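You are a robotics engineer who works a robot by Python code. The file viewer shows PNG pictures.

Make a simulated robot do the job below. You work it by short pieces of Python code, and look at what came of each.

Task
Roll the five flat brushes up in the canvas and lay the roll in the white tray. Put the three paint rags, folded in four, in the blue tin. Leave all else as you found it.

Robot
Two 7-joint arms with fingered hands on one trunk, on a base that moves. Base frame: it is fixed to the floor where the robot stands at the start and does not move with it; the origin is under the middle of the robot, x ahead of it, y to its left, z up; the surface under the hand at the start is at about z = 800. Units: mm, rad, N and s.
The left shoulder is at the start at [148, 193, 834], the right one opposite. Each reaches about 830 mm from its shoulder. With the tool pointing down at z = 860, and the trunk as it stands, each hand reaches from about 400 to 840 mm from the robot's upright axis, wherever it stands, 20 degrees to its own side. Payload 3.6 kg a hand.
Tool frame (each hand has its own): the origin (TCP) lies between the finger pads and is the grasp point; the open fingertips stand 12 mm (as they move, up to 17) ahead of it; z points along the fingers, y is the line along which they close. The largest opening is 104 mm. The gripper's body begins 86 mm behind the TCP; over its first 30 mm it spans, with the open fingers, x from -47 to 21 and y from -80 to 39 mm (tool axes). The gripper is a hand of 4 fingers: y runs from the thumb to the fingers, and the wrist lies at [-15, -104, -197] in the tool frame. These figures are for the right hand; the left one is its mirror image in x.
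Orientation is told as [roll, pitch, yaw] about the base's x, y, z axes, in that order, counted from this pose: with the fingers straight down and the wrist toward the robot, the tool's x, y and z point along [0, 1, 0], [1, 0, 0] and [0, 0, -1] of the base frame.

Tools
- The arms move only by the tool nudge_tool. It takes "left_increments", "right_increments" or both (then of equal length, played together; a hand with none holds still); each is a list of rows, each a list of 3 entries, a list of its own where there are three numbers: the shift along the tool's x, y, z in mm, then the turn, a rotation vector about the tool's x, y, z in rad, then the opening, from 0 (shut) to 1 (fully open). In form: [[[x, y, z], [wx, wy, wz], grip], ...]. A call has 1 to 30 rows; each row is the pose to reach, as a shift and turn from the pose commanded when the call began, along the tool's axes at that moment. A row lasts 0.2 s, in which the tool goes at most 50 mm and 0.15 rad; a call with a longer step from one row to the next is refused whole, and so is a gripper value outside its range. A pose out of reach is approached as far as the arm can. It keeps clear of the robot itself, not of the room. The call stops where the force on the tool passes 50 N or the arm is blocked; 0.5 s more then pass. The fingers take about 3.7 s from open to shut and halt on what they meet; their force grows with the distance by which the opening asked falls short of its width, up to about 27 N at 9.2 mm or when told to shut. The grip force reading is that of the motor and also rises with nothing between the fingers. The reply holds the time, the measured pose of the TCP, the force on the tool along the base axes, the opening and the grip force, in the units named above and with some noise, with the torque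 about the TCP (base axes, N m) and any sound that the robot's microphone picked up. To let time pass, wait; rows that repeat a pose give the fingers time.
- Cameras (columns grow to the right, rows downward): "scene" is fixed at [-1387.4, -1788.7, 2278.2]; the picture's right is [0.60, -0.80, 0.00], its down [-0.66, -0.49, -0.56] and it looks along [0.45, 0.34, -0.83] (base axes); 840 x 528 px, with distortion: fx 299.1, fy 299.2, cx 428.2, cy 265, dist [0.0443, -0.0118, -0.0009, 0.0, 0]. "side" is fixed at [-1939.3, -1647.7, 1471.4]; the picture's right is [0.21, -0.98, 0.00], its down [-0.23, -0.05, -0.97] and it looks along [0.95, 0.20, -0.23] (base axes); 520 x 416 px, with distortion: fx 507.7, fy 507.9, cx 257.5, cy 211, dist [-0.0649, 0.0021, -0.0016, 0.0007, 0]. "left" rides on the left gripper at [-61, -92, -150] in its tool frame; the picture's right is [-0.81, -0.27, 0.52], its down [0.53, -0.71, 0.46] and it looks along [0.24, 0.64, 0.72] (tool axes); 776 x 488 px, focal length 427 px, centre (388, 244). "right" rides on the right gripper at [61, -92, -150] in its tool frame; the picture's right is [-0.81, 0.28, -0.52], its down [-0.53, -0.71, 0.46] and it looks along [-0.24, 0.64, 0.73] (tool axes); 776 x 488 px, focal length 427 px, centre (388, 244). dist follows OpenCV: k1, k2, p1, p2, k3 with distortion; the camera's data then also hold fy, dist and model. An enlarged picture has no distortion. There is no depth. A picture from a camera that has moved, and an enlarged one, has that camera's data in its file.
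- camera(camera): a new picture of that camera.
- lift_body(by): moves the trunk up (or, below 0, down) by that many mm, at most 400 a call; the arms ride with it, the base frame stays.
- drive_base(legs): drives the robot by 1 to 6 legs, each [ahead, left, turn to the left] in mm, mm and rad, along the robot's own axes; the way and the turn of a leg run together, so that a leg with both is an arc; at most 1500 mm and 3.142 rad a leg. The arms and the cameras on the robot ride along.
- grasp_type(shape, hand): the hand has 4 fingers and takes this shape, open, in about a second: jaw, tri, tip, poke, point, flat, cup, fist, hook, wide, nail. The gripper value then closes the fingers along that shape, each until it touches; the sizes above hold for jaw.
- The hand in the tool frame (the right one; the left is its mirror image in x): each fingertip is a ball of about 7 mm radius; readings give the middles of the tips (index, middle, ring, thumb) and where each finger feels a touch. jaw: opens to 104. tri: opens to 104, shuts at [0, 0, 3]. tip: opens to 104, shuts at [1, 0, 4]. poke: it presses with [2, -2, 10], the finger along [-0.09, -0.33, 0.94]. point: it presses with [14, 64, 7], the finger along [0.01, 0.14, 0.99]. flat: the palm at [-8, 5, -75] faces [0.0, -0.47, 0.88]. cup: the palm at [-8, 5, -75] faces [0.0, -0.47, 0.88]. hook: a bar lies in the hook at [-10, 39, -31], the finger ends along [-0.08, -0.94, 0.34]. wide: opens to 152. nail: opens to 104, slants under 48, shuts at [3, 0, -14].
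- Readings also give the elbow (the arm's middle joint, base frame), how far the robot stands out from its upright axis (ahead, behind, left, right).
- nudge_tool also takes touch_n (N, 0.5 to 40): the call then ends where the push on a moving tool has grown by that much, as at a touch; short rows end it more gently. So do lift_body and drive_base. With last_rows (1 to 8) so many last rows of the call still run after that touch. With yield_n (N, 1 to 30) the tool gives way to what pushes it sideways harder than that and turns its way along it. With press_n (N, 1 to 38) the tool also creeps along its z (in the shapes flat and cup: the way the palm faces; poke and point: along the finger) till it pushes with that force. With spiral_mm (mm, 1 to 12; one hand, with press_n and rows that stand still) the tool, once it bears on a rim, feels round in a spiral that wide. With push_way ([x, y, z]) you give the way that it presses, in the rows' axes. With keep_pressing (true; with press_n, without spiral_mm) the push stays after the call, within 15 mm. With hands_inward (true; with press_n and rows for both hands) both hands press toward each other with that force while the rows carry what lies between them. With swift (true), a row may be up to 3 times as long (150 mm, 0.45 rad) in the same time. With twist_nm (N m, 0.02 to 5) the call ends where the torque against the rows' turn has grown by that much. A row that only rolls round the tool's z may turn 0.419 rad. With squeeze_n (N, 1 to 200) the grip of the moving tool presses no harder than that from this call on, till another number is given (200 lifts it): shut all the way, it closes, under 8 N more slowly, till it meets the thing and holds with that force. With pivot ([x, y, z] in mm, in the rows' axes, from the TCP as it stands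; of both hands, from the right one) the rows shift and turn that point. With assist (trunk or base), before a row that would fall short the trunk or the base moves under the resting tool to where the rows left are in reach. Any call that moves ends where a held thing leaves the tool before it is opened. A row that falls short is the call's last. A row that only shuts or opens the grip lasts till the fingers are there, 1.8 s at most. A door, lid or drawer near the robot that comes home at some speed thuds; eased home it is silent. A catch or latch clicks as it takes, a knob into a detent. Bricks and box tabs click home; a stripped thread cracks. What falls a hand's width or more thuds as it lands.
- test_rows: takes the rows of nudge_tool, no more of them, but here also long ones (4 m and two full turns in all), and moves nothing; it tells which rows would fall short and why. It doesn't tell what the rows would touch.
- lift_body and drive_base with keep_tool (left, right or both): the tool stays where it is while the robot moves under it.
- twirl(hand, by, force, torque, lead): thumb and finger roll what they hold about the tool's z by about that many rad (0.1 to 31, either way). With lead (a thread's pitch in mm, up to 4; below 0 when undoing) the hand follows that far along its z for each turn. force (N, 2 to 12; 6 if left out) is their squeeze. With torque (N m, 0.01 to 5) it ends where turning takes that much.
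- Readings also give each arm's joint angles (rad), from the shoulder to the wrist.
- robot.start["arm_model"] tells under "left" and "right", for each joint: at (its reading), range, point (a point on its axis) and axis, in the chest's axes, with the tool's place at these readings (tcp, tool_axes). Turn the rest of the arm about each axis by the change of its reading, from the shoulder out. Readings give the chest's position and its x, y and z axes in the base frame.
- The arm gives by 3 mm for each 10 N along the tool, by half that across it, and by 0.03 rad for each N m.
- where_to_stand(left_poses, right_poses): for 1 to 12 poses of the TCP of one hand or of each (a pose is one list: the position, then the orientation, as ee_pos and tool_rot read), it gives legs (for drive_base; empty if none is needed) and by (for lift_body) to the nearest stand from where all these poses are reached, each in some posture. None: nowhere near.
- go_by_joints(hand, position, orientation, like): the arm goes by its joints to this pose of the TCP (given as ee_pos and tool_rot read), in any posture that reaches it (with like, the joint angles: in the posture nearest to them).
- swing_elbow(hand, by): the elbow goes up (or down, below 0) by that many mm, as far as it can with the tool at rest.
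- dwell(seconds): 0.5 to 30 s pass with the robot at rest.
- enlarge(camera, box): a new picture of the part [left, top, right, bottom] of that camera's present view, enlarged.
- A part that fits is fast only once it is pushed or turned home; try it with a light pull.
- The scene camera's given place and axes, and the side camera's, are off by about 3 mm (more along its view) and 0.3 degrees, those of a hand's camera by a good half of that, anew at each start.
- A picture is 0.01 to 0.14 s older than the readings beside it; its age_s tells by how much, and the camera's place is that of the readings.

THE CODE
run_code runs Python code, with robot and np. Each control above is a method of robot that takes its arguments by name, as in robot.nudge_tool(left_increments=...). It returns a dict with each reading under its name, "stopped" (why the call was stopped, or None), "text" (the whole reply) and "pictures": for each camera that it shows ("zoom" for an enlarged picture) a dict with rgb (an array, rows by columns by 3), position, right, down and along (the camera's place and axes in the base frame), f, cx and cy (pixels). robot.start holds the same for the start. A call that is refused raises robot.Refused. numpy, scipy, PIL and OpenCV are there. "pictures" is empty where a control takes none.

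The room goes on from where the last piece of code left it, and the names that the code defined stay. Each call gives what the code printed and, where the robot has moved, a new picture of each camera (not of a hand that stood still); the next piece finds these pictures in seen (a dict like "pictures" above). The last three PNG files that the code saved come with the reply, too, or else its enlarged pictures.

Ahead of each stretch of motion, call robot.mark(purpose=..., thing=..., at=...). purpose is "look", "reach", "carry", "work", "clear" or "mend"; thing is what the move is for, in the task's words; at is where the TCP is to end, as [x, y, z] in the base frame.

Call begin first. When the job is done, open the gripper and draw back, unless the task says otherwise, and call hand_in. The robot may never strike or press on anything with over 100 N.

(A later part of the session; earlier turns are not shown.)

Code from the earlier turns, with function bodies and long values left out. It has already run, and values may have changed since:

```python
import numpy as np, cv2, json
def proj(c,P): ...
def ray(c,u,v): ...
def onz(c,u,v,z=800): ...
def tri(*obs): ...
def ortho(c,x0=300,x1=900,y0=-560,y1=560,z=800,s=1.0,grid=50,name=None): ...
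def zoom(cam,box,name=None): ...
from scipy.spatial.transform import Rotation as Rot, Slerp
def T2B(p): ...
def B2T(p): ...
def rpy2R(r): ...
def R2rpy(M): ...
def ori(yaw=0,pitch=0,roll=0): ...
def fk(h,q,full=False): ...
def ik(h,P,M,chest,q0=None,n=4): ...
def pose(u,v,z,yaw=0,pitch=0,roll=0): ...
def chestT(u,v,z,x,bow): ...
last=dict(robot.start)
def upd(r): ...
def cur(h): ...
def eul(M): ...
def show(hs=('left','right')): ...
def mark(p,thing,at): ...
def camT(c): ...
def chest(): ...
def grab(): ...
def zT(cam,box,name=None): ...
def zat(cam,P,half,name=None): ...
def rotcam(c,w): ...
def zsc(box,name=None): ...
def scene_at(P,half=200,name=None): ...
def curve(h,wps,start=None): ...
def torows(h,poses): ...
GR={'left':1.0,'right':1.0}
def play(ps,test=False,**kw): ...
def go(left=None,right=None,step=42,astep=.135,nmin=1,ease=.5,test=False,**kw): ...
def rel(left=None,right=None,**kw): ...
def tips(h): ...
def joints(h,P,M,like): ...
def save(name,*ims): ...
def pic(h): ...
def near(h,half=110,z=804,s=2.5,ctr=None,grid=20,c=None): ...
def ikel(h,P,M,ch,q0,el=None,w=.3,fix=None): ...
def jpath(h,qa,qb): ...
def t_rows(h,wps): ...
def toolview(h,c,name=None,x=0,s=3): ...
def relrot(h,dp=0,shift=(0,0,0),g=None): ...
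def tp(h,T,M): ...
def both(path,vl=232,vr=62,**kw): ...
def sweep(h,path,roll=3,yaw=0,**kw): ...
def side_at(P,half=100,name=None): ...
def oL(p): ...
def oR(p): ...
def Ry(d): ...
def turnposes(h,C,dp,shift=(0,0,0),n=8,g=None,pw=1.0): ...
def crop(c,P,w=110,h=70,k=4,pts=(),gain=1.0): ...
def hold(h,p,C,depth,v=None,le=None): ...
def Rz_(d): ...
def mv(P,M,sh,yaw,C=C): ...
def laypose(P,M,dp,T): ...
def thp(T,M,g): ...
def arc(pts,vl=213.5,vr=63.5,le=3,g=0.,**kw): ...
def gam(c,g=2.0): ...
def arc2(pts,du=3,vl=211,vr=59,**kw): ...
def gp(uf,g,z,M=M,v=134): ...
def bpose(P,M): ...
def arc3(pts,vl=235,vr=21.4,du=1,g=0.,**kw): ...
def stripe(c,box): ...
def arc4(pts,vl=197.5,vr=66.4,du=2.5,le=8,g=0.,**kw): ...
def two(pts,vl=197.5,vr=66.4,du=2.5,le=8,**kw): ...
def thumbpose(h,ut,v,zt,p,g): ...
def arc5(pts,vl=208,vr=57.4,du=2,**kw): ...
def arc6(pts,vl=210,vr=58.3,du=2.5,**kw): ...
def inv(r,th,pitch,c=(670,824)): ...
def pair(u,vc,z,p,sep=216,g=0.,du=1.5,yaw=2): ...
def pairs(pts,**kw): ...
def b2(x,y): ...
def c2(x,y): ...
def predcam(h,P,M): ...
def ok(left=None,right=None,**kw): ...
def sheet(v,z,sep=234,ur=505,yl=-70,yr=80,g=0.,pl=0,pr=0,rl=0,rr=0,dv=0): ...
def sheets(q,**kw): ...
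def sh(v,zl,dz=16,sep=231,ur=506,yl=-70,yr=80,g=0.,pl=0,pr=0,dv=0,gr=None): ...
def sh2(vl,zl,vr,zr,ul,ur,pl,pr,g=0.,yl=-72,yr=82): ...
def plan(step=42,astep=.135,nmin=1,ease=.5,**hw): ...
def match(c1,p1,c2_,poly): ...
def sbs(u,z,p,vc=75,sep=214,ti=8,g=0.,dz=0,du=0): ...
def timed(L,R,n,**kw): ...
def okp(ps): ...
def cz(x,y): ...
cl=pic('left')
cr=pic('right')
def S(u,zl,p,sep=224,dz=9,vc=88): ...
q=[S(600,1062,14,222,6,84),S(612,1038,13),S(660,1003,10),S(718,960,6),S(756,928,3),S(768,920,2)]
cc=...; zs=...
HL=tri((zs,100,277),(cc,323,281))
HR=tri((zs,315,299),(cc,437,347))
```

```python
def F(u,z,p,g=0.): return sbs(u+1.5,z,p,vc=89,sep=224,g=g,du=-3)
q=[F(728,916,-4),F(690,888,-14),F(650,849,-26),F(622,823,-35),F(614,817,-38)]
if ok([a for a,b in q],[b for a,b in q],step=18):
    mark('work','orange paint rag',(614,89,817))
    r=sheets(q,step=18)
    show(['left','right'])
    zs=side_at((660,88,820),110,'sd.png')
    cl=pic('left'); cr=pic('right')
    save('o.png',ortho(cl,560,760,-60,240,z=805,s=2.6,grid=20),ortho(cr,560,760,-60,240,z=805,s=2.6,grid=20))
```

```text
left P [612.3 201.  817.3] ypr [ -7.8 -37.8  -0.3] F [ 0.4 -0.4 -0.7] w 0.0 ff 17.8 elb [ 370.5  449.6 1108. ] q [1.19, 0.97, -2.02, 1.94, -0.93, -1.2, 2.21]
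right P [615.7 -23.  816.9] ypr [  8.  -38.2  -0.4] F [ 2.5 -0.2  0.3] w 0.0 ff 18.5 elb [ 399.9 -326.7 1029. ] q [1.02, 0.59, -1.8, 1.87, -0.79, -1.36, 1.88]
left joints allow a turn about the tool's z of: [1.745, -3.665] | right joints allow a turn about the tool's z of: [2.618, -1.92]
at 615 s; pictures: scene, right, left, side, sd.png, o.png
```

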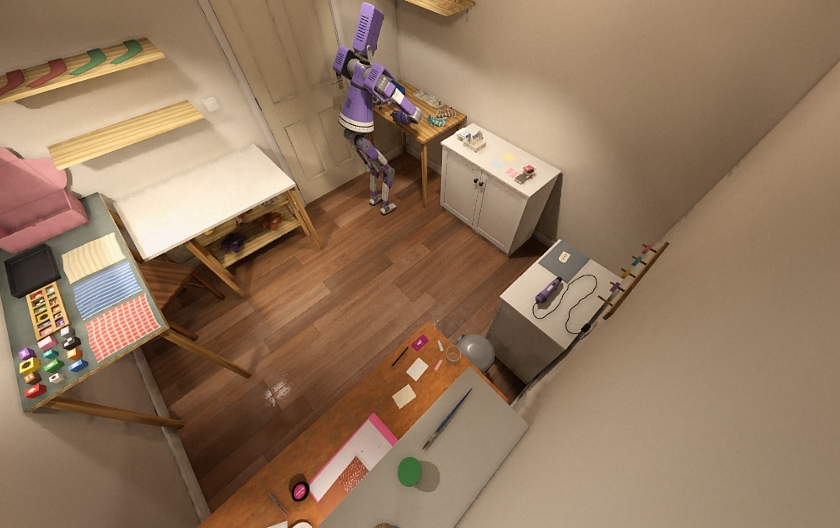

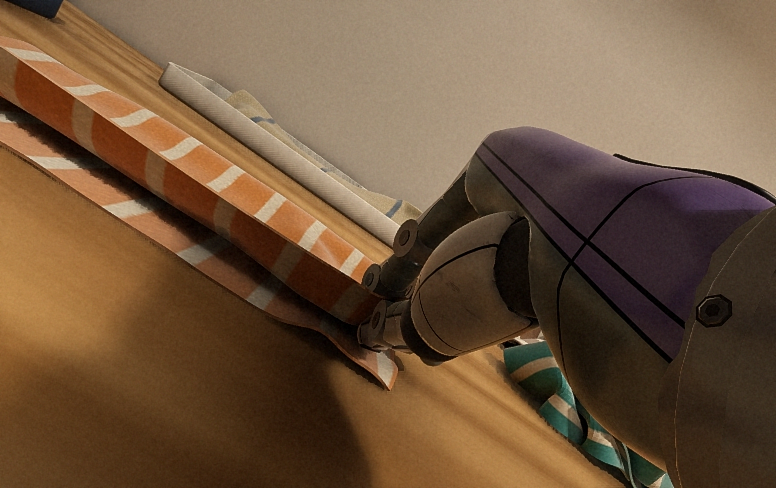

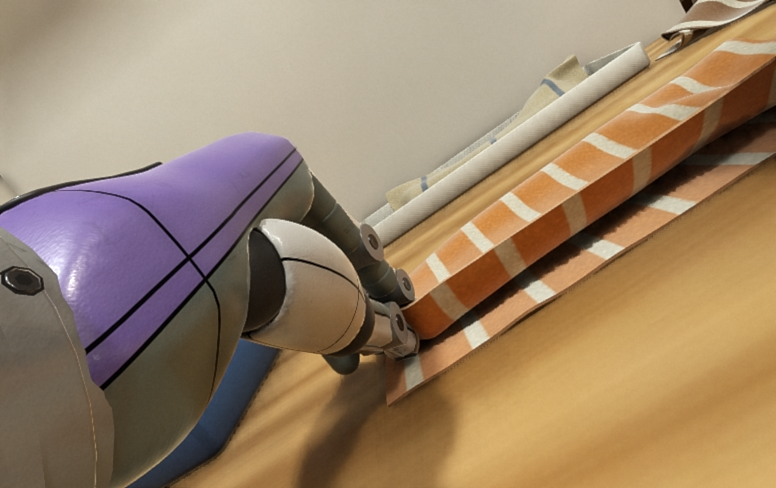

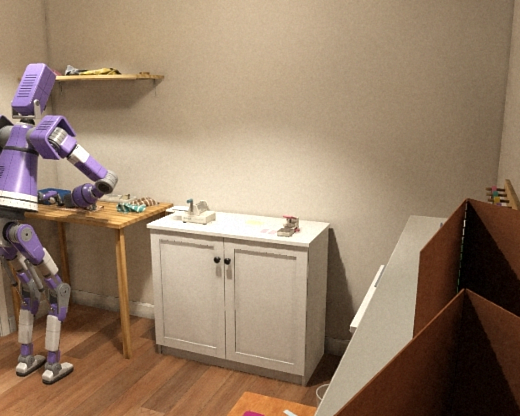

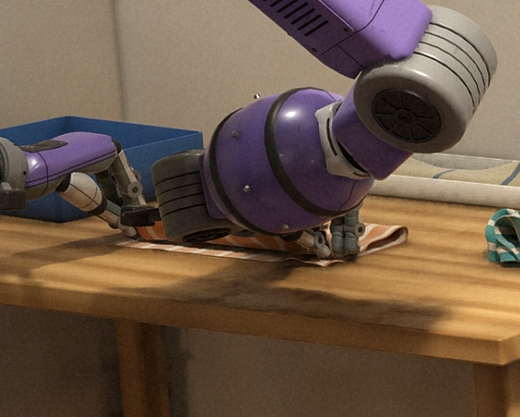

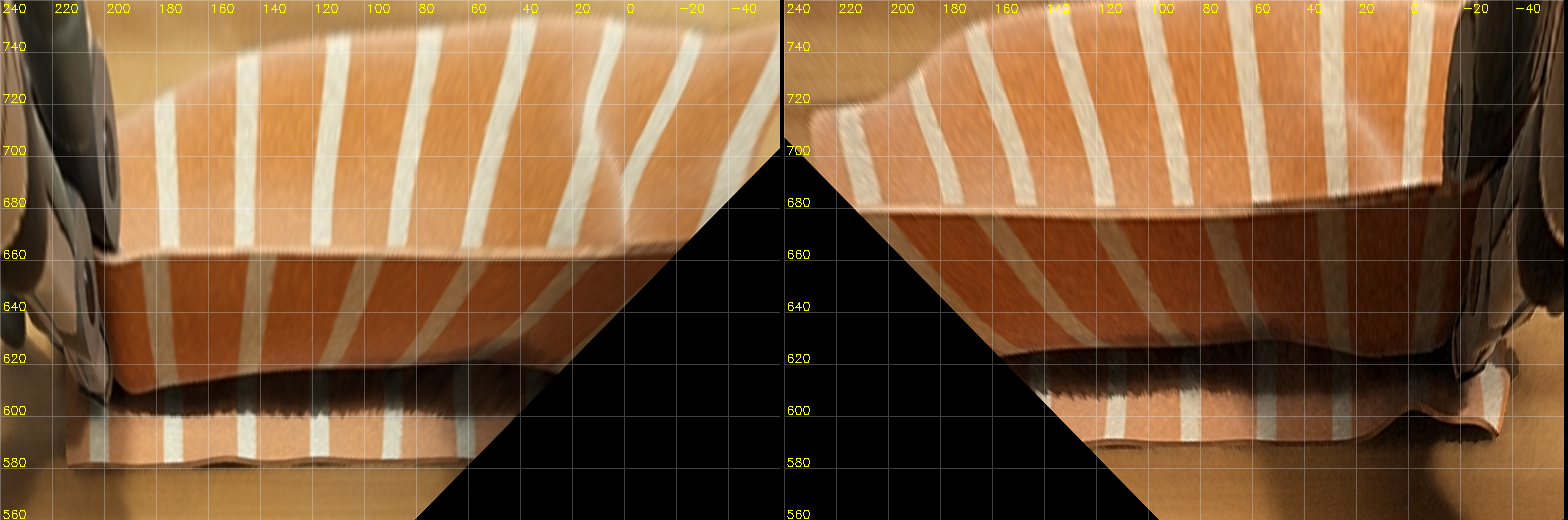

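```python
mark('clear','orange paint rag',(590,89,860))
rows=[((-3,0,2),0.06),((-5,0,5),0.14),((-12,0,9),0.14),((-22,0,17),0.14),((-30,0,32),0.16)]
r=rel(left=rows,right=rows)
show(['left','right'])
zs=side_at((660,88,820),110,'sd.png')
cl=pic('left'); cr=pic('right')
save('o.png',ortho(cl,560,760,-60,240,z=805,s=2.6,grid=20),ortho(cr,560,760,-60,240,z=805,s=2.6,grid=20))
```

```text
left P [582.1 201.3 849.4] ypr [ -7.8 -37.7  -0.2] F [ 0.3  0.1 -0.7] w 16.5 ff 0.0 elb [ 355.3  466.1 1125. ] q [1.21, 1.06, -2.06, 2.12, -0.94, -1.26, 2.13]
right P [585.3 -23.5 848.1] ypr [  8.  -38.2  -0.5] F [ 2.7 -0.7  0.2] w 14.8 ff 0.0 elb [ 395.  -338.8 1034. ] q [1.02, 0.63, -1.82, 2.04, -0.8, -1.47, 1.79]
left joints allow a turn about the tool's z of: [5.061, -2.094] | right joints allow a turn about the tool's z of: [2.443, -2.094]
at 616 s; pictures: scene, right, left, side, sd.png, o.png
```

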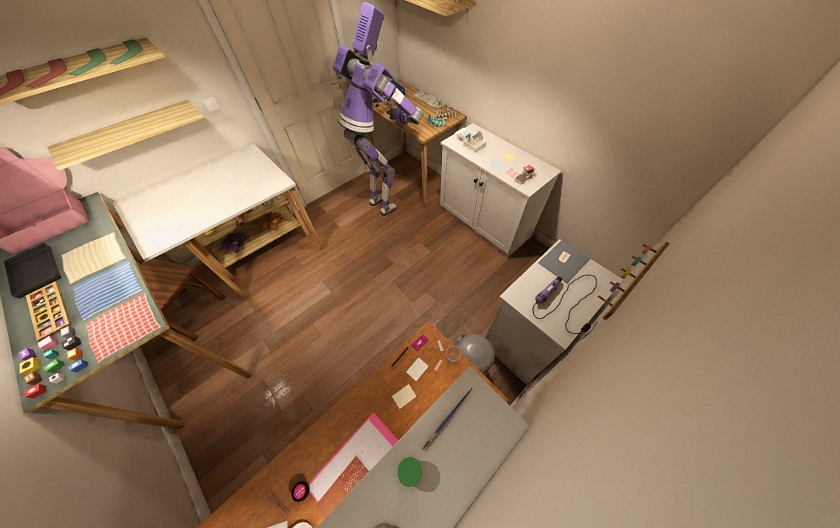

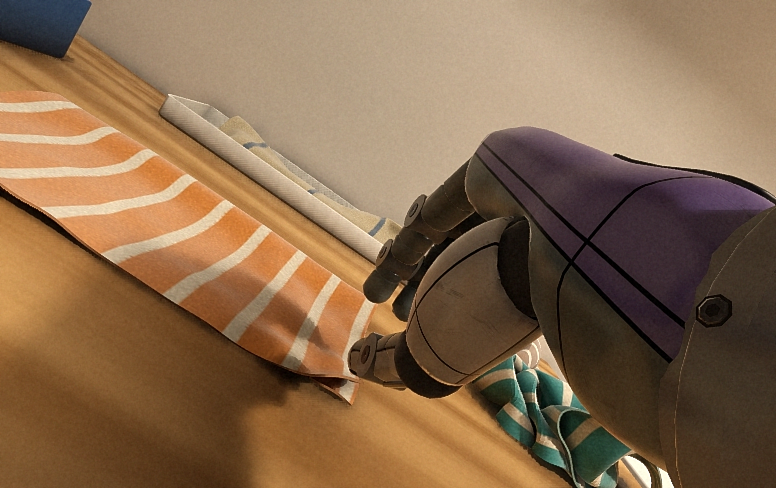

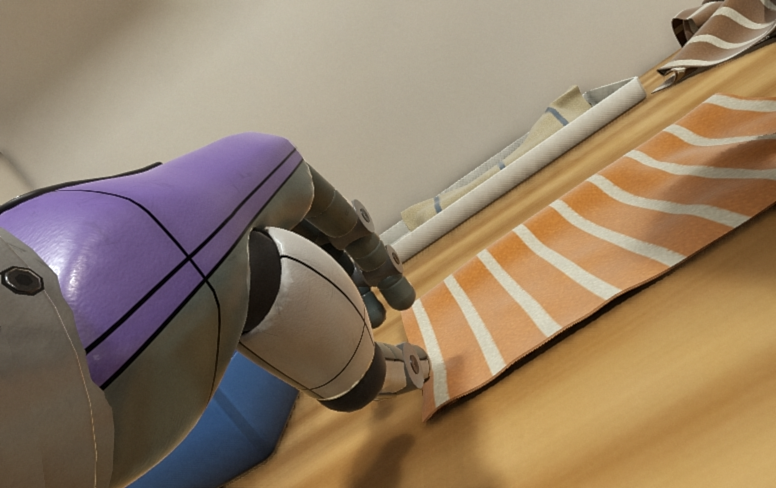

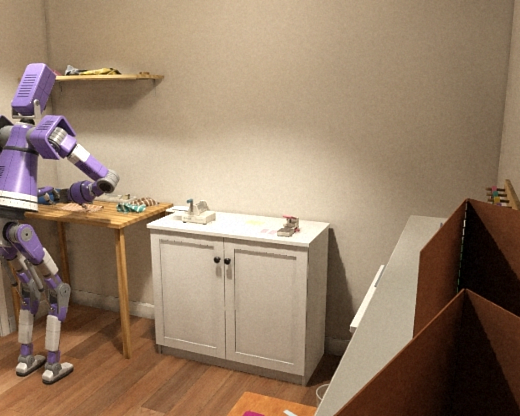

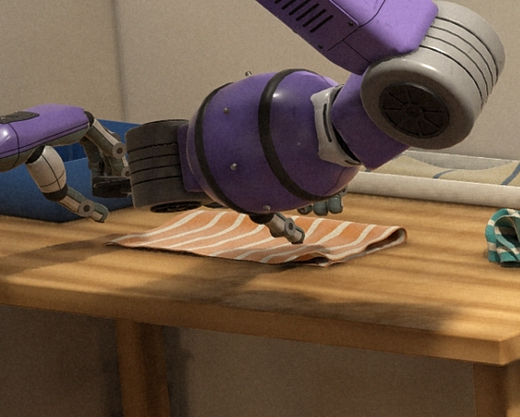

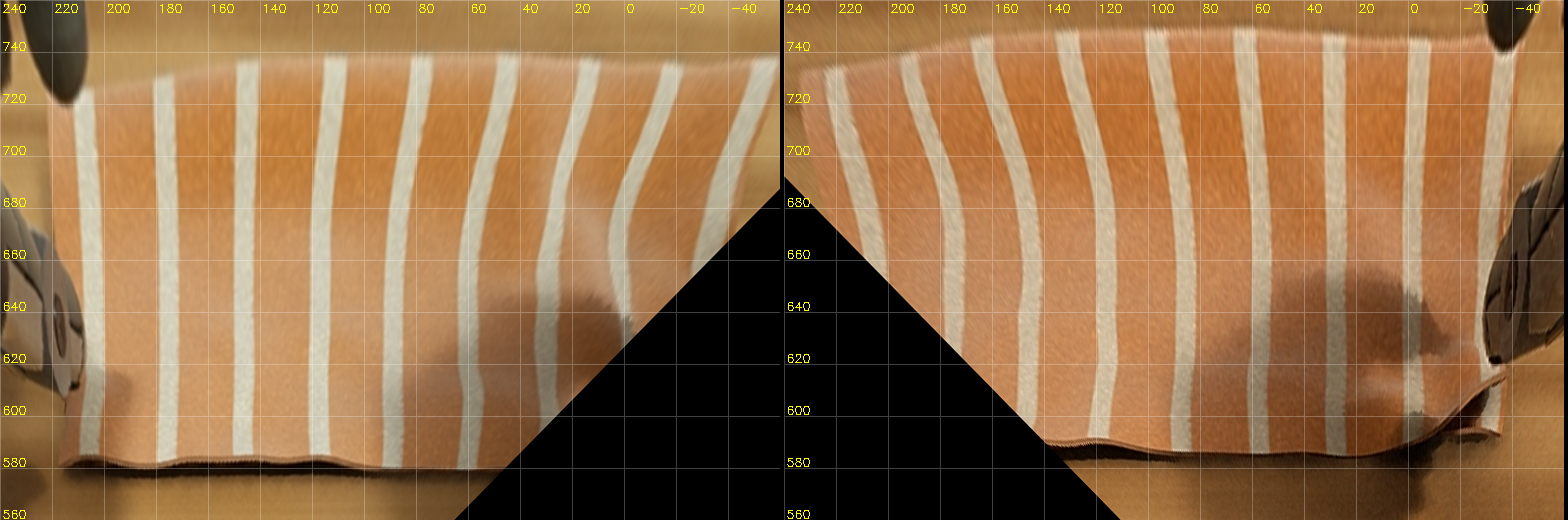

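```python
mark('reach','orange paint rag',(652,-16,850))
L=[(np.array([620,170,890.]),ori(-20,-12,0),0.3),(np.array([675,70,885.]),ori(-58,2,0),0.45),(np.array([699,-16,850.]),ori(-86,2,0),0.52)]
R=[(np.array([590,-35,875.]),ori(25,-18,0),0.3),(np.array([598,-28,872.]),ori(60,-6,0),0.45),(np.array([605,-16,850.]),ori(87,-4,0),0.52)]
ps=timed(L,R,18)
if okp(ps):
    r=play(ps)
    show(['left','right'])
    zs=side_at((650,0,870),140,'sd.png')
    cl=pic('left'); cr=pic('right')
    save('o.png',ortho(cl,560,760,-80,120,z=805,s=3.5,grid=20),ortho(cr,560,760,-80,120,z=805,s=3.5,grid=20))
```

```text
Traceback (most recent call last):
  File "code239", line 6, in <module>
    r=play(ps)
  File "code12", line 48, in play
    r=upd(robot.nudge_tool(**{h+'_increments':torows(h,p[i:i+m]) for h,p in ps.items()},**kw))
          ~~~~~~~~~~~~~~~~^^^^^^^^^^^^^^^^^^^^^^^^^^^^^^^^^^^^^^^^^^^^^^^^^^^^^^^^^^^^^^^^^^^
Refused: row 9 steps farther than a row can; nothing moved
at 616 s; pictures: scene, side
```

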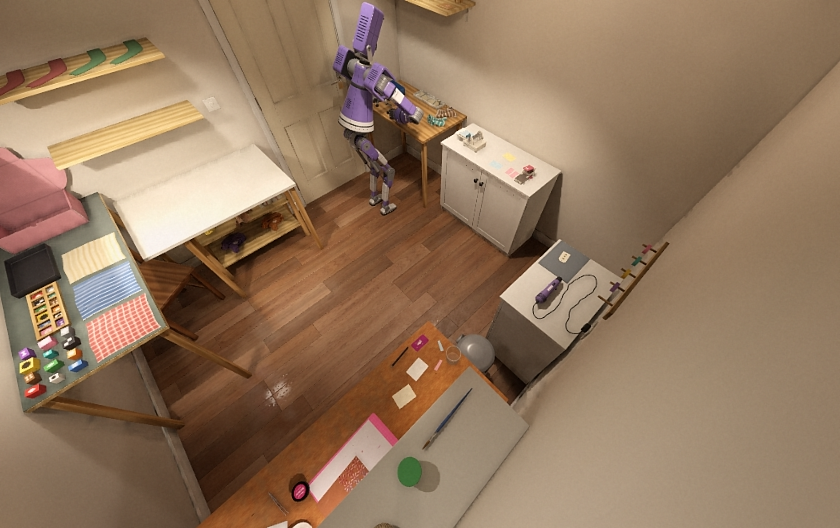

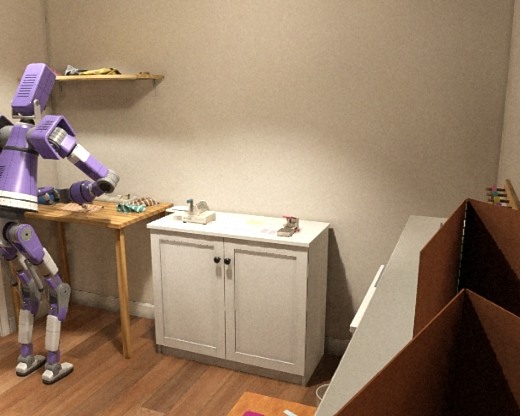

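```python
def spheres(h,P,M,g):
    G=14+104*g; s=1 if h=='right' else -1
    S=[(61,-92,-150,26),(30,-75,-140,14),(-15,-104,-197,55),(-15,-60,-150,42),(-12,-25,-110,38),(5,12,-98,17),(-30,12,-98,17),(5,-38,-75,22),(0,-G/2-14,-28,12),(0,-G/2,2,8)]
    for x in (6,-11,-29): S+=[(x,.3*G+26,-60,12),(x,.4*G+24,-28,12),(x,G/2,3,8)]
    S=np.array(S,float); S[:,0]*=s
    return P+S[:,:3]@M.T,S[:,3]
def clear(ps):
    n=len(next(iter(ps.values()))); out=[]
    for i in range(n):
        q={h:(ps[h][i] if h in ps else (*cur(h),GR[h])) for h in('left','right')}
        a,ra=spheres('left',*q['left']); b,rb=spheres('right',*q['right'])
        out.append((np.linalg.norm(a[:,None]-b[None],axis=2)-ra[:,None]-rb[None]).min())
    return np.round(out)
def auto(L,R,step=35,astep=.135,nmin=3):
    for n in range(nmin,90):
        ps=timed(L,R,n); good=True
        for h,p in ps.items():
            q=[cur(h)]+p
            for a,b in zip(q[:-1],q[1:]):
                if np.linalg.norm(a[0]-b[0])>step or Rot.from_matrix(a[1].T@b[1]).magnitude()>astep: good=False
        if good and n>=len(L or R)*2: return ps
ps=auto(L,R); print(clear(ps))
if okp(ps) and clear(ps).min()>5:
    r=play(ps)
    show(['left','right'])
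    zs=side_at((650,0,870),140,'sd.png')
    cl=pic('left'); cr=pic('right')
    save('o.png',ortho(cl,560,760,-80,120,z=805,s=3.5,grid=20),ortho(cr,560,760,-80,120,z=805,s=3.5,grid=20))
```

```text
[100. 105. 110. 116. 123. 130. 137. 143. 140. 122. 100.  80.  62.  43.  32.  29.  34.  31.  24.  20.  20.  21.  22.]
left P [698.6 -16.4 849.7] ypr [-86.2   1.8   0.3] F [ 0.6 -0.3 -0.2] w 52.5 ff 0.1 elb [ 528.3  275.  1174. ] q [1.7, 0.3, -1.9, 1.2, 2.04, -0.66, -0.91]
right P [605.1 -15.4 850.3] ypr [87.1 -3.9  0. ] F [-0.1 -0.6  0.2] w 52.9 ff 0.1 elb [ 527.4 -284.2 1271. ] q [2.08, 0.4, -2.56, 1.72, 0.33, 0.21, 1.05]
left joints allow a turn about the tool's z of: [0.698, -0.175] | right joints allow a turn about the tool's z of: [2.967, -1.396]
at 622 s; pictures: scene, right, left, side, sd.png, o.png
```

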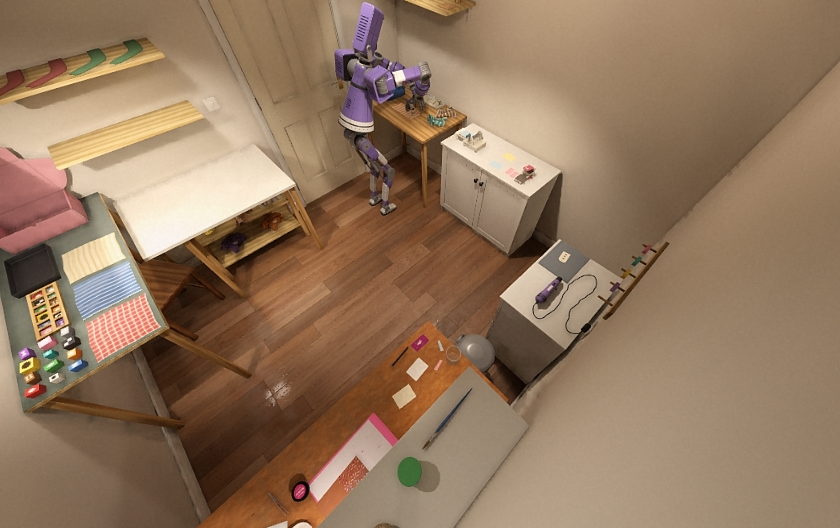

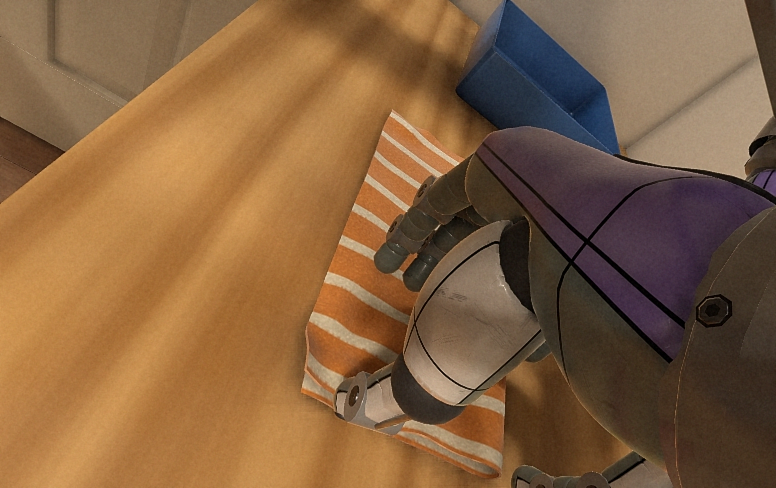

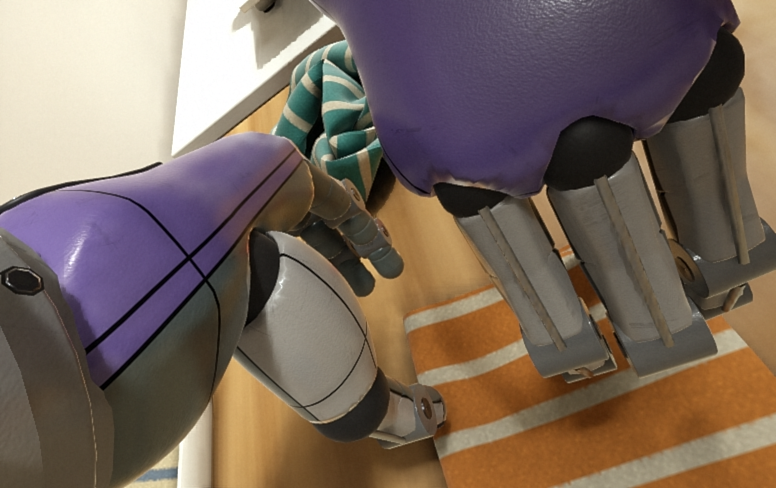

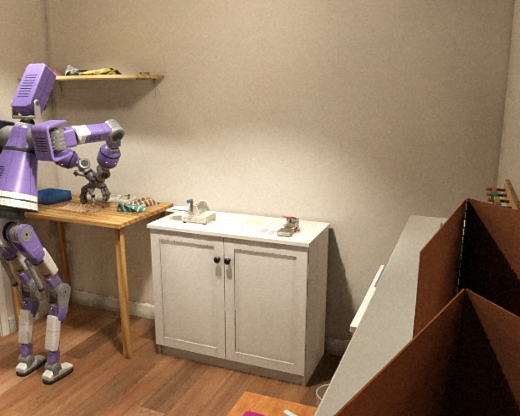

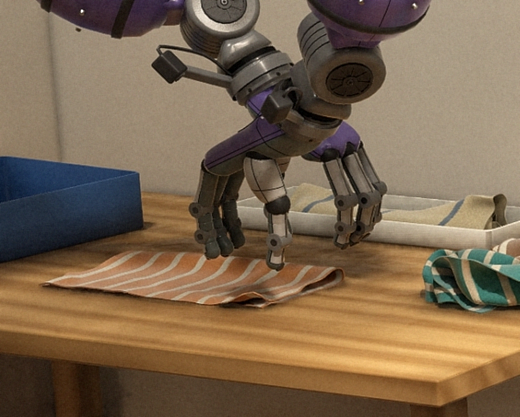

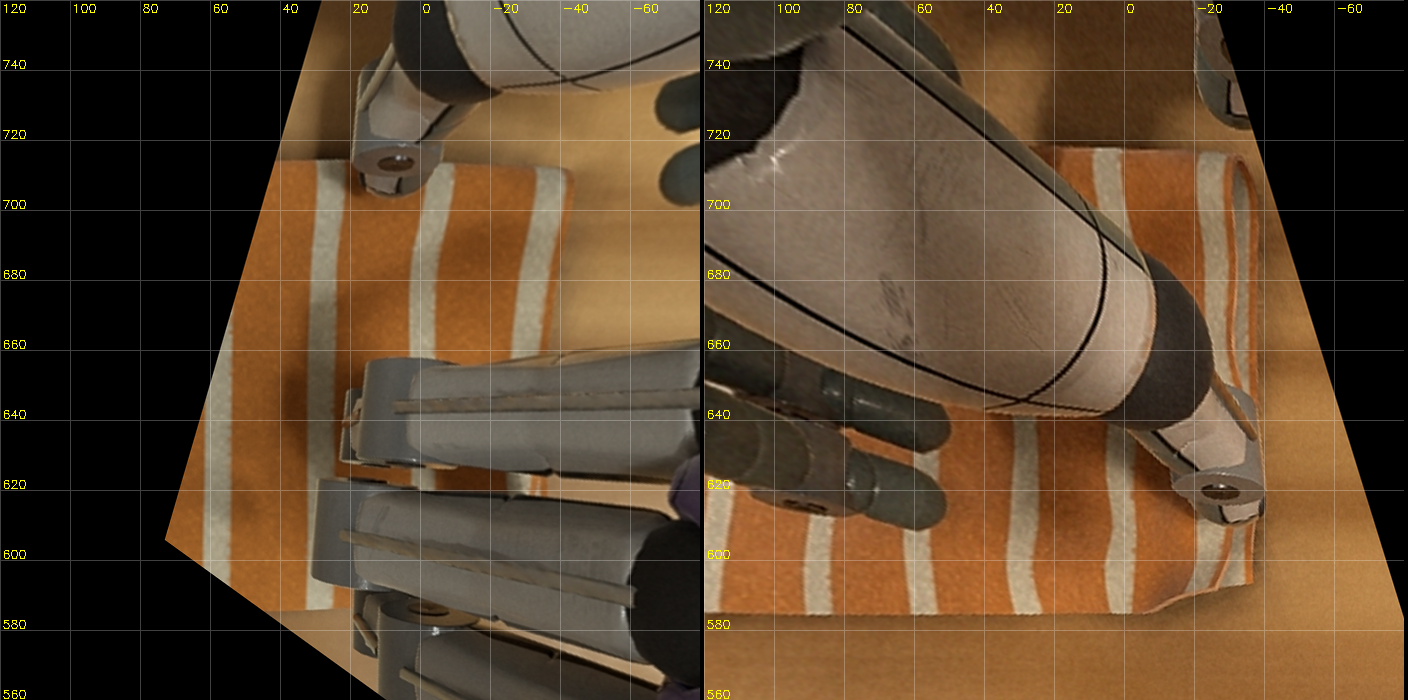

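```python
def lat(v,z,pl,pr,g=0.,ul=699,ur=605,dv=0,dz=0):
    return (np.array([ul,v+dv,z+dz],float),ori(-86,pl,0),g),(np.array([ur,v,z],float),ori(87,pr,0),g)
q=[lat(-16,814,2,-4),lat(8,812,2,-4),lat(40,865,0,0),lat(90,905,-6,5),lat(140,855,-14,12),lat(185,818,-18,16)]
print(okp(auto([a for a,b in q],[b for a,b in q])))
mark('reach','orange paint rag',(652,8,812))
q=[lat(-16,815,2,-4,.52)]
r=sheets(q,step=12)
n=9
rows=[((0,0,0),.52)]*4+[((0,23*(i+1)/n,0),.52*(1-(i+1)/n)) for i in range(n)]+[((0,23,0),0.)]*3
r=rel(left=rows,right=rows,press_n=6,squeeze_n=18)
show(['left','right']); print(last['left_fingertips'],last['right_fingertips'])
zr=zat('right',(620,5,812),60,'a.png')
zl=zat('left',(690,5,812),60,'b.png')
z=side_at((650,10,815),40)
save('c.png',cv2.resize(z['rgb'][130:280,130:400],None,fx=4,fy=4,interpolation=cv2.INTER_CUBIC))
```

```text
True
left P [698.7   5.9 812.4] ypr [-86.1   1.9  -0.1] F [-0.3 -2.   6.3] w 6.6 ff 17.6 elb [ 519.7  277.5 1149. ] q [1.61, 0.31, -1.88, 1.1, 2.07, -0.67, -1.04]
right P [605.3   7.6 812.1] ypr [87.  -4.6  0. ] F [ 0.3 -1.4  7. ] w 8.5 ff 18.6 elb [ 532.4 -267.  1231. ] q [1.93, 0.35, -2.5, 1.6, 0.33, 0.19, 1.02]
left_mean force: [-0.3, -2.26, 6.93] | left_touch: [[-9.3, 12.3, 11.5], -, -, -] | right_mean force: [-0.02, -1.73, 6.57] | left joints allow a turn about the tool's z of: [0.524, -0.175] | right joints allow a turn about the tool's z of: [2.967, -1.396]
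[[-6.9, 12.2, 3.8], [11.8, 7.8, 1.4], [26.9, 4.8, -0.4], [-1.0, -1.7, 0.1]] [[5.4, 10.6, 3.2], [-10.9, 10.3, 3.0], [-27.7, 5.7, -0.1], [2.2, -4.7, 0.0]]
at 627 s; pictures: scene, right, left, side, a.png, b.png, c.png
```

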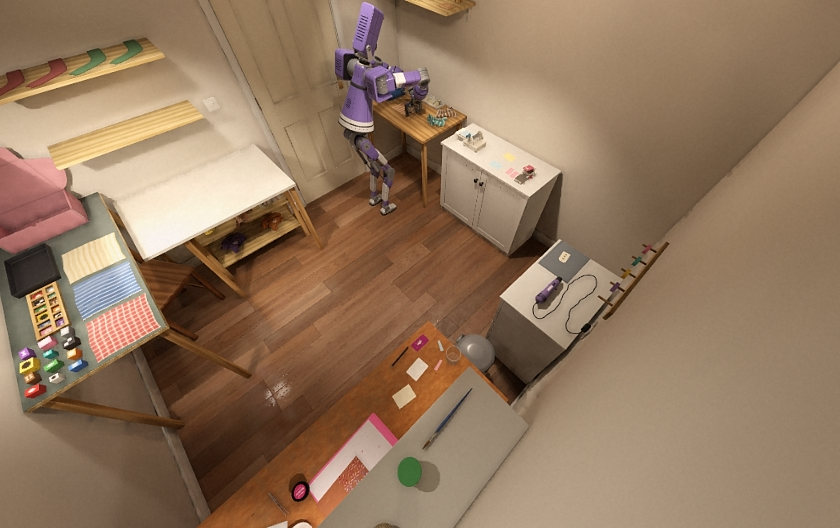

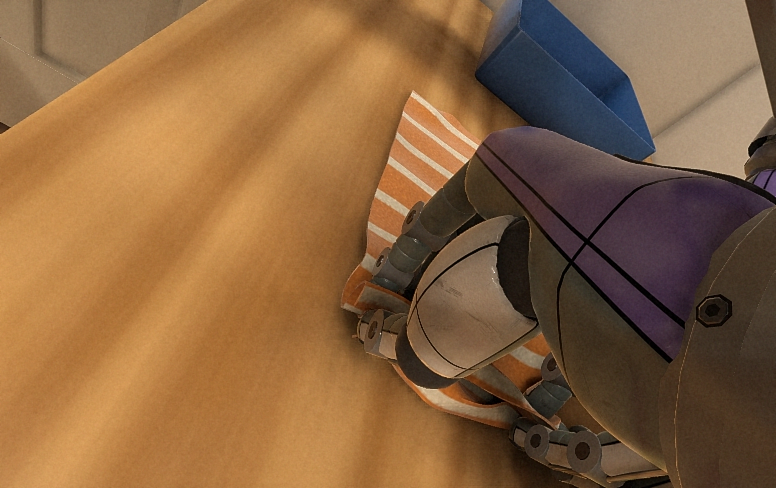

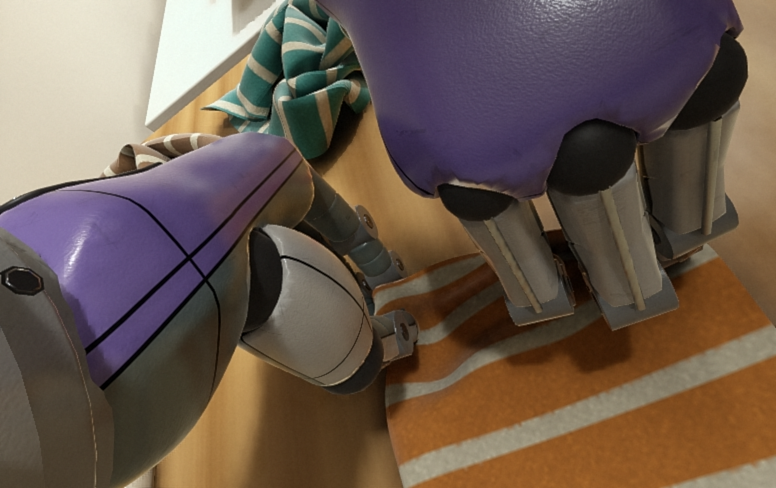

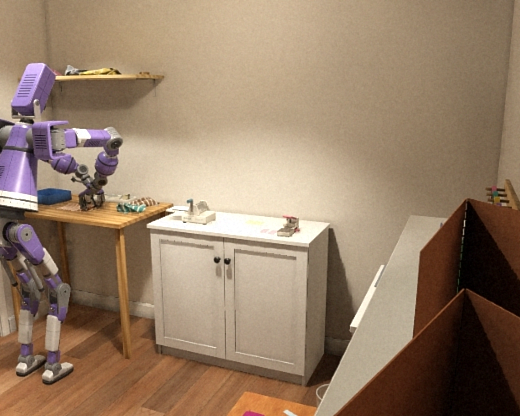

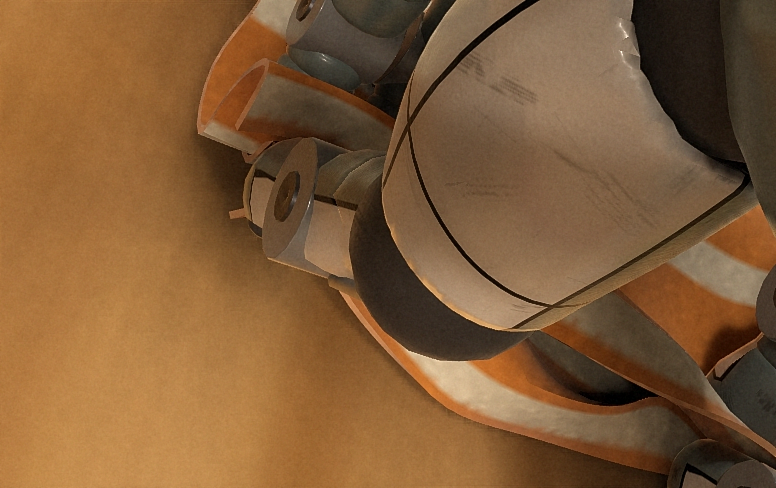

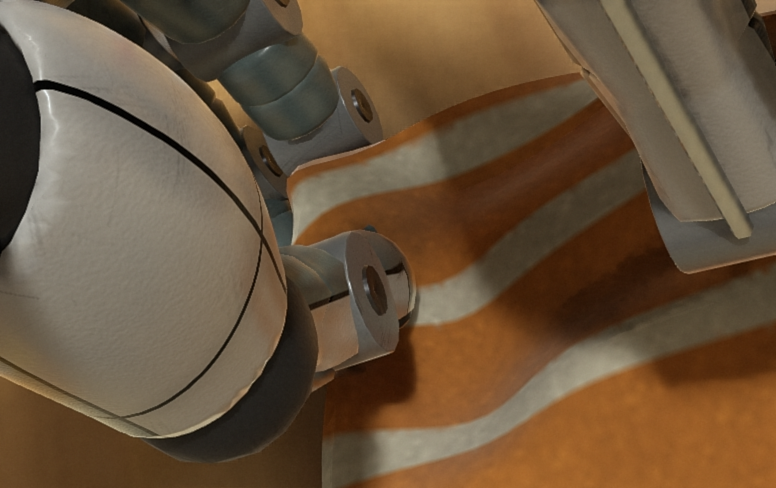

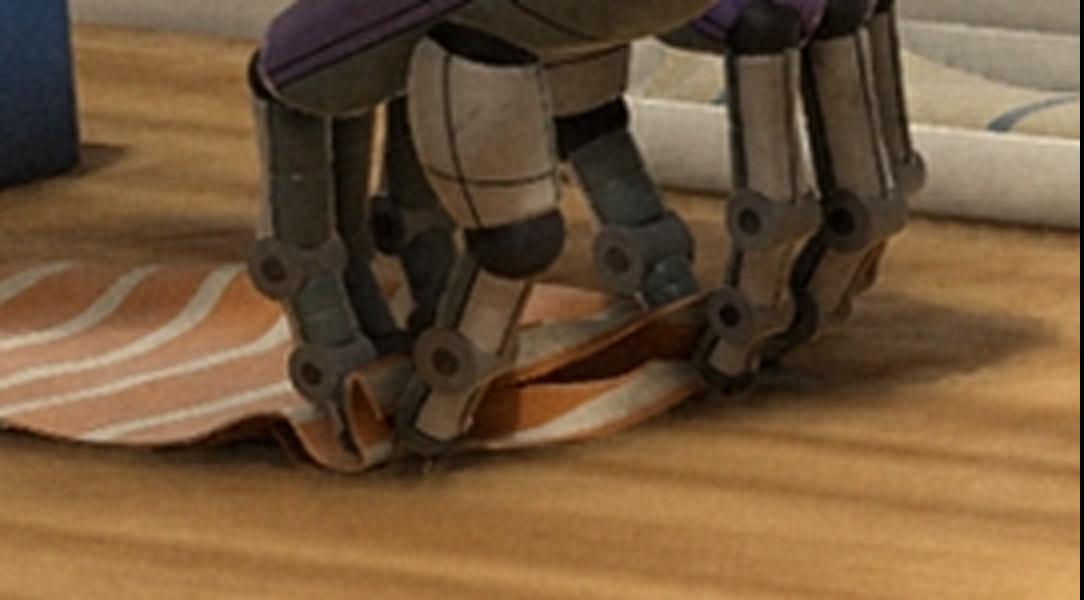

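```python
mark('work','orange paint rag',(652,28,850))
q=[lat(10,822,2,-4),lat(28,850,1,-2)]
r=sheets(q,step=10)
show(['left','right'])
zr=zat('right',(630,15,825),75,'a.png')
zl=zat('left',(690,25,835),75,'b.png')
z=side_at((650,20,825),40)
save('c.png',cv2.resize(z['rgb'][130:290,110:400],None,fx=4,fy=4,interpolation=cv2.INTER_CUBIC))
```

```text
left P [699.4  29.4 847.5] ypr [-86.    1.3   0.3] F [-0.5 -0.4 -0.2] w 3.5 ff 17.8 elb [ 516.8  310.5 1171. ] q [1.67, 0.42, -1.86, 1.24, 2.04, -0.69, -0.99]
right P [605.7  27.5 847.2] ypr [87.  -1.7  0.3] F [ 0.8 -0.1 -0.3] w 5.9 ff 17.6 elb [ 539.4 -238.3 1272.9] q [2.07, 0.25, -2.56, 1.67, 0.39, 0.15, 1.12]
left joints allow a turn about the tool's z of: [0.873, -0.175] | right joints allow a turn about the tool's z of: [2.793, -1.396]
at 628 s; pictures: scene, right, left, side, a.png, b.png, c.png
```

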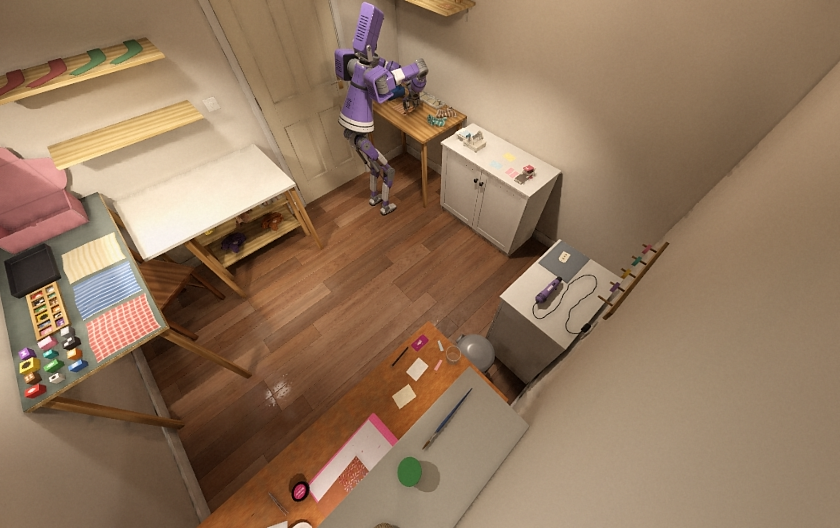

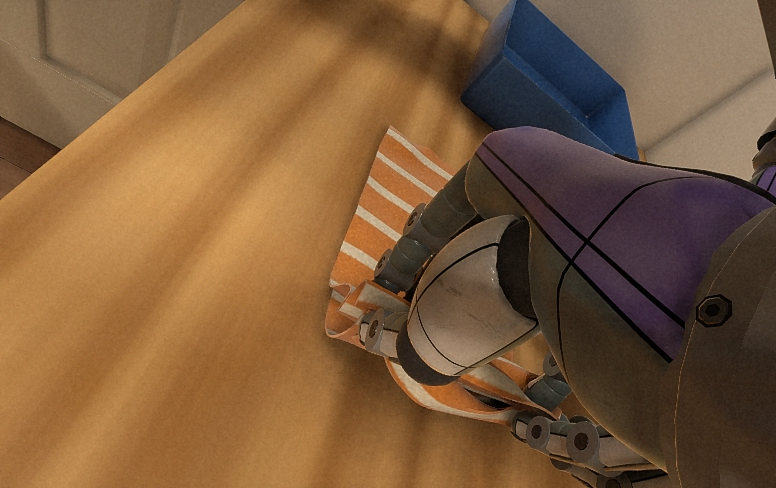

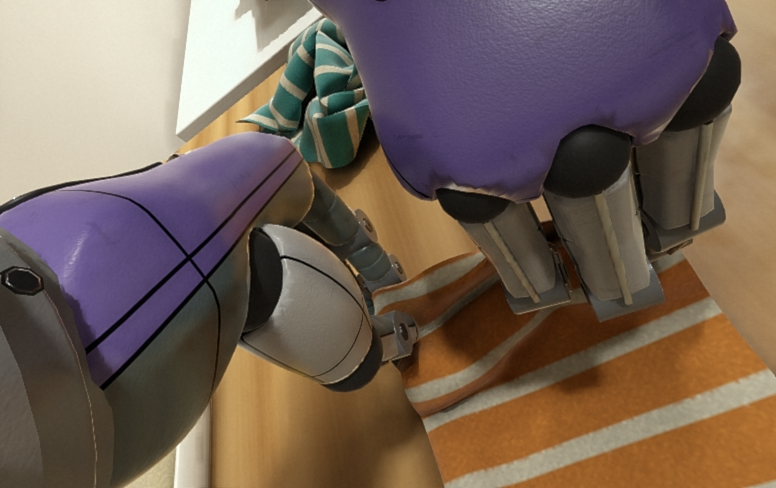

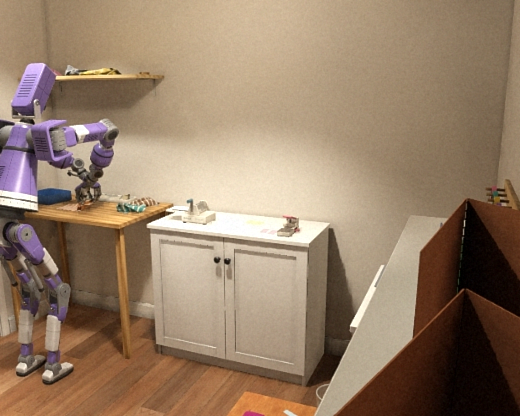

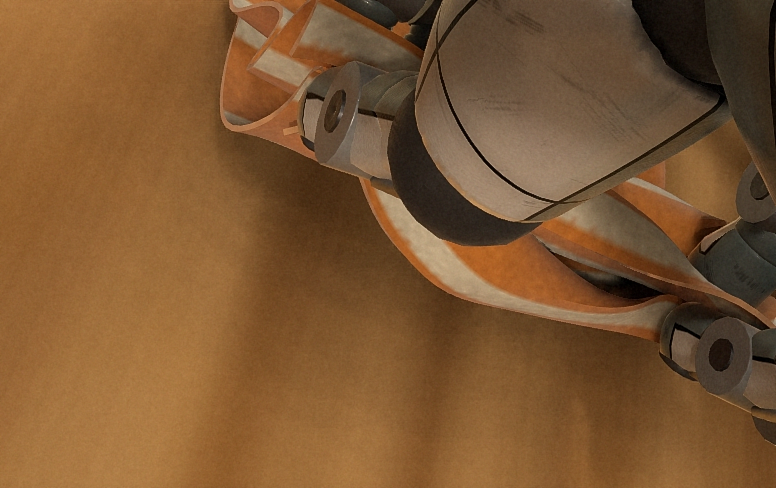

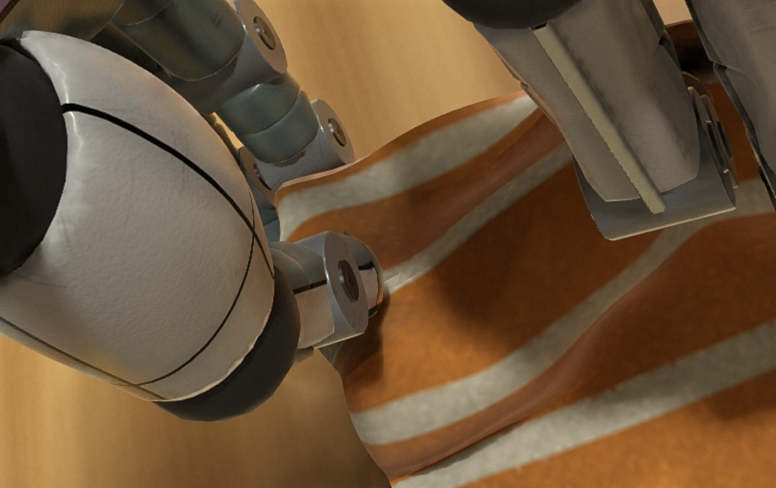

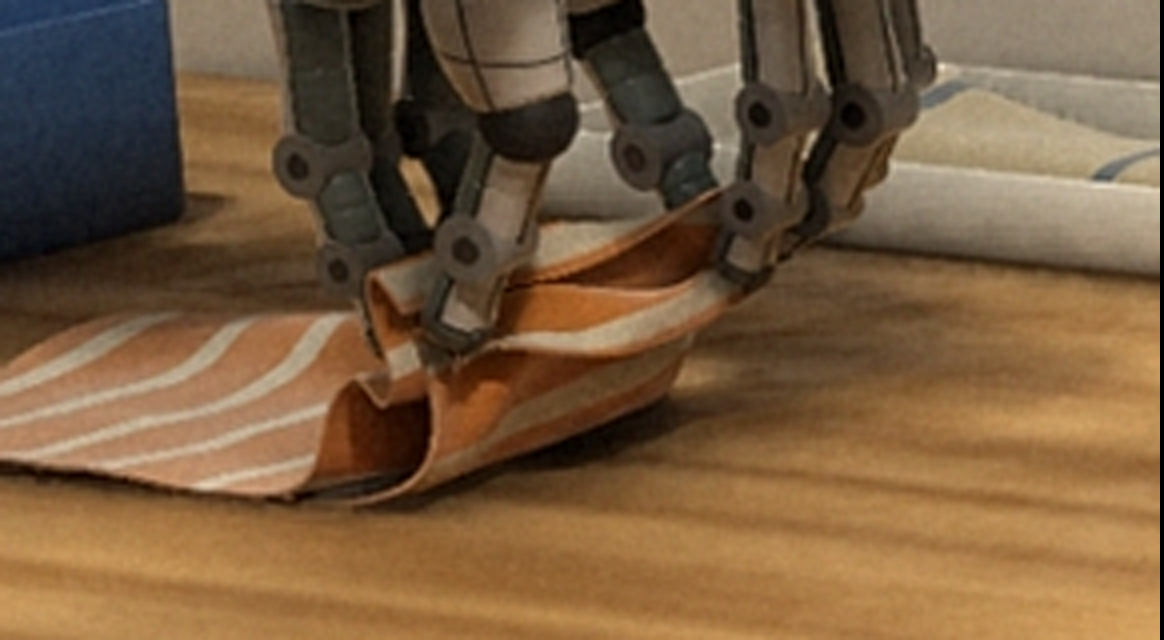

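```python
cr=pic('right'); print('left end near corner',onz(cr,390,126,805).round(0))
q=[lat(58,880,-1,1),lat(92,902,-6,6),lat(134,866,-14,14),lat(170,831,-20,20),lat(180,822,-22,22)]
ps=auto([a for a,b in q],[b for a,b in q],step=20); print(clear(ps))
if okp(ps) and clear(ps).min()>5:
    mark('work','orange paint rag',(652,180,822))
    r=play(ps)
    show(['left','right'])
    cl=pic('left'); cr=pic('right')
    z=side_at((650,160,825),40)
    save('c.png',cv2.resize(z['rgb'][130:290,110:400],None,fx=4,fy=4,interpolation=cv2.INTER_CUBIC))
    save('o.png',ortho(cl,560,760,60,260,z=808,s=3.5,grid=20),ortho(cr,560,760,60,260,z=808,s=3.5,grid=20))
```

```text
left end near corner [587. 218. 805.]
[21. 21. 21. 21. 21. 21. 20. 20. 20. 19. 19. 18. 18. 17. 17. 17. 17. 17. 17. 17.]
left P [698.3 179.6 821.7] ypr [-85.9 -21.6  -0.2] F [-0.4 -0.6  0.2] w 2.9 ff 18.3 elb [ 444.6  377.7 1098. ] q [1.26, 0.67, -1.32, 0.88, 2.43, -1.12, -1.83]
right P [604.8 180.8 821.6] ypr [87.  21.7 -0.2] F [1.4 0.6 0.1] w 5.5 ff 18.4 elb [ 514.3  -44.6 1225. ] q [1.9, -0.38, -2.46, 1.03, -0.88, 0.59, 2.72]
left joints allow a turn about the tool's z of: [0.524, -1.222] | right joints allow a turn about the tool's z of: [0.0, -0.349]
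at 633 s; pictures: scene, right, left, side, c.png, o.png
```

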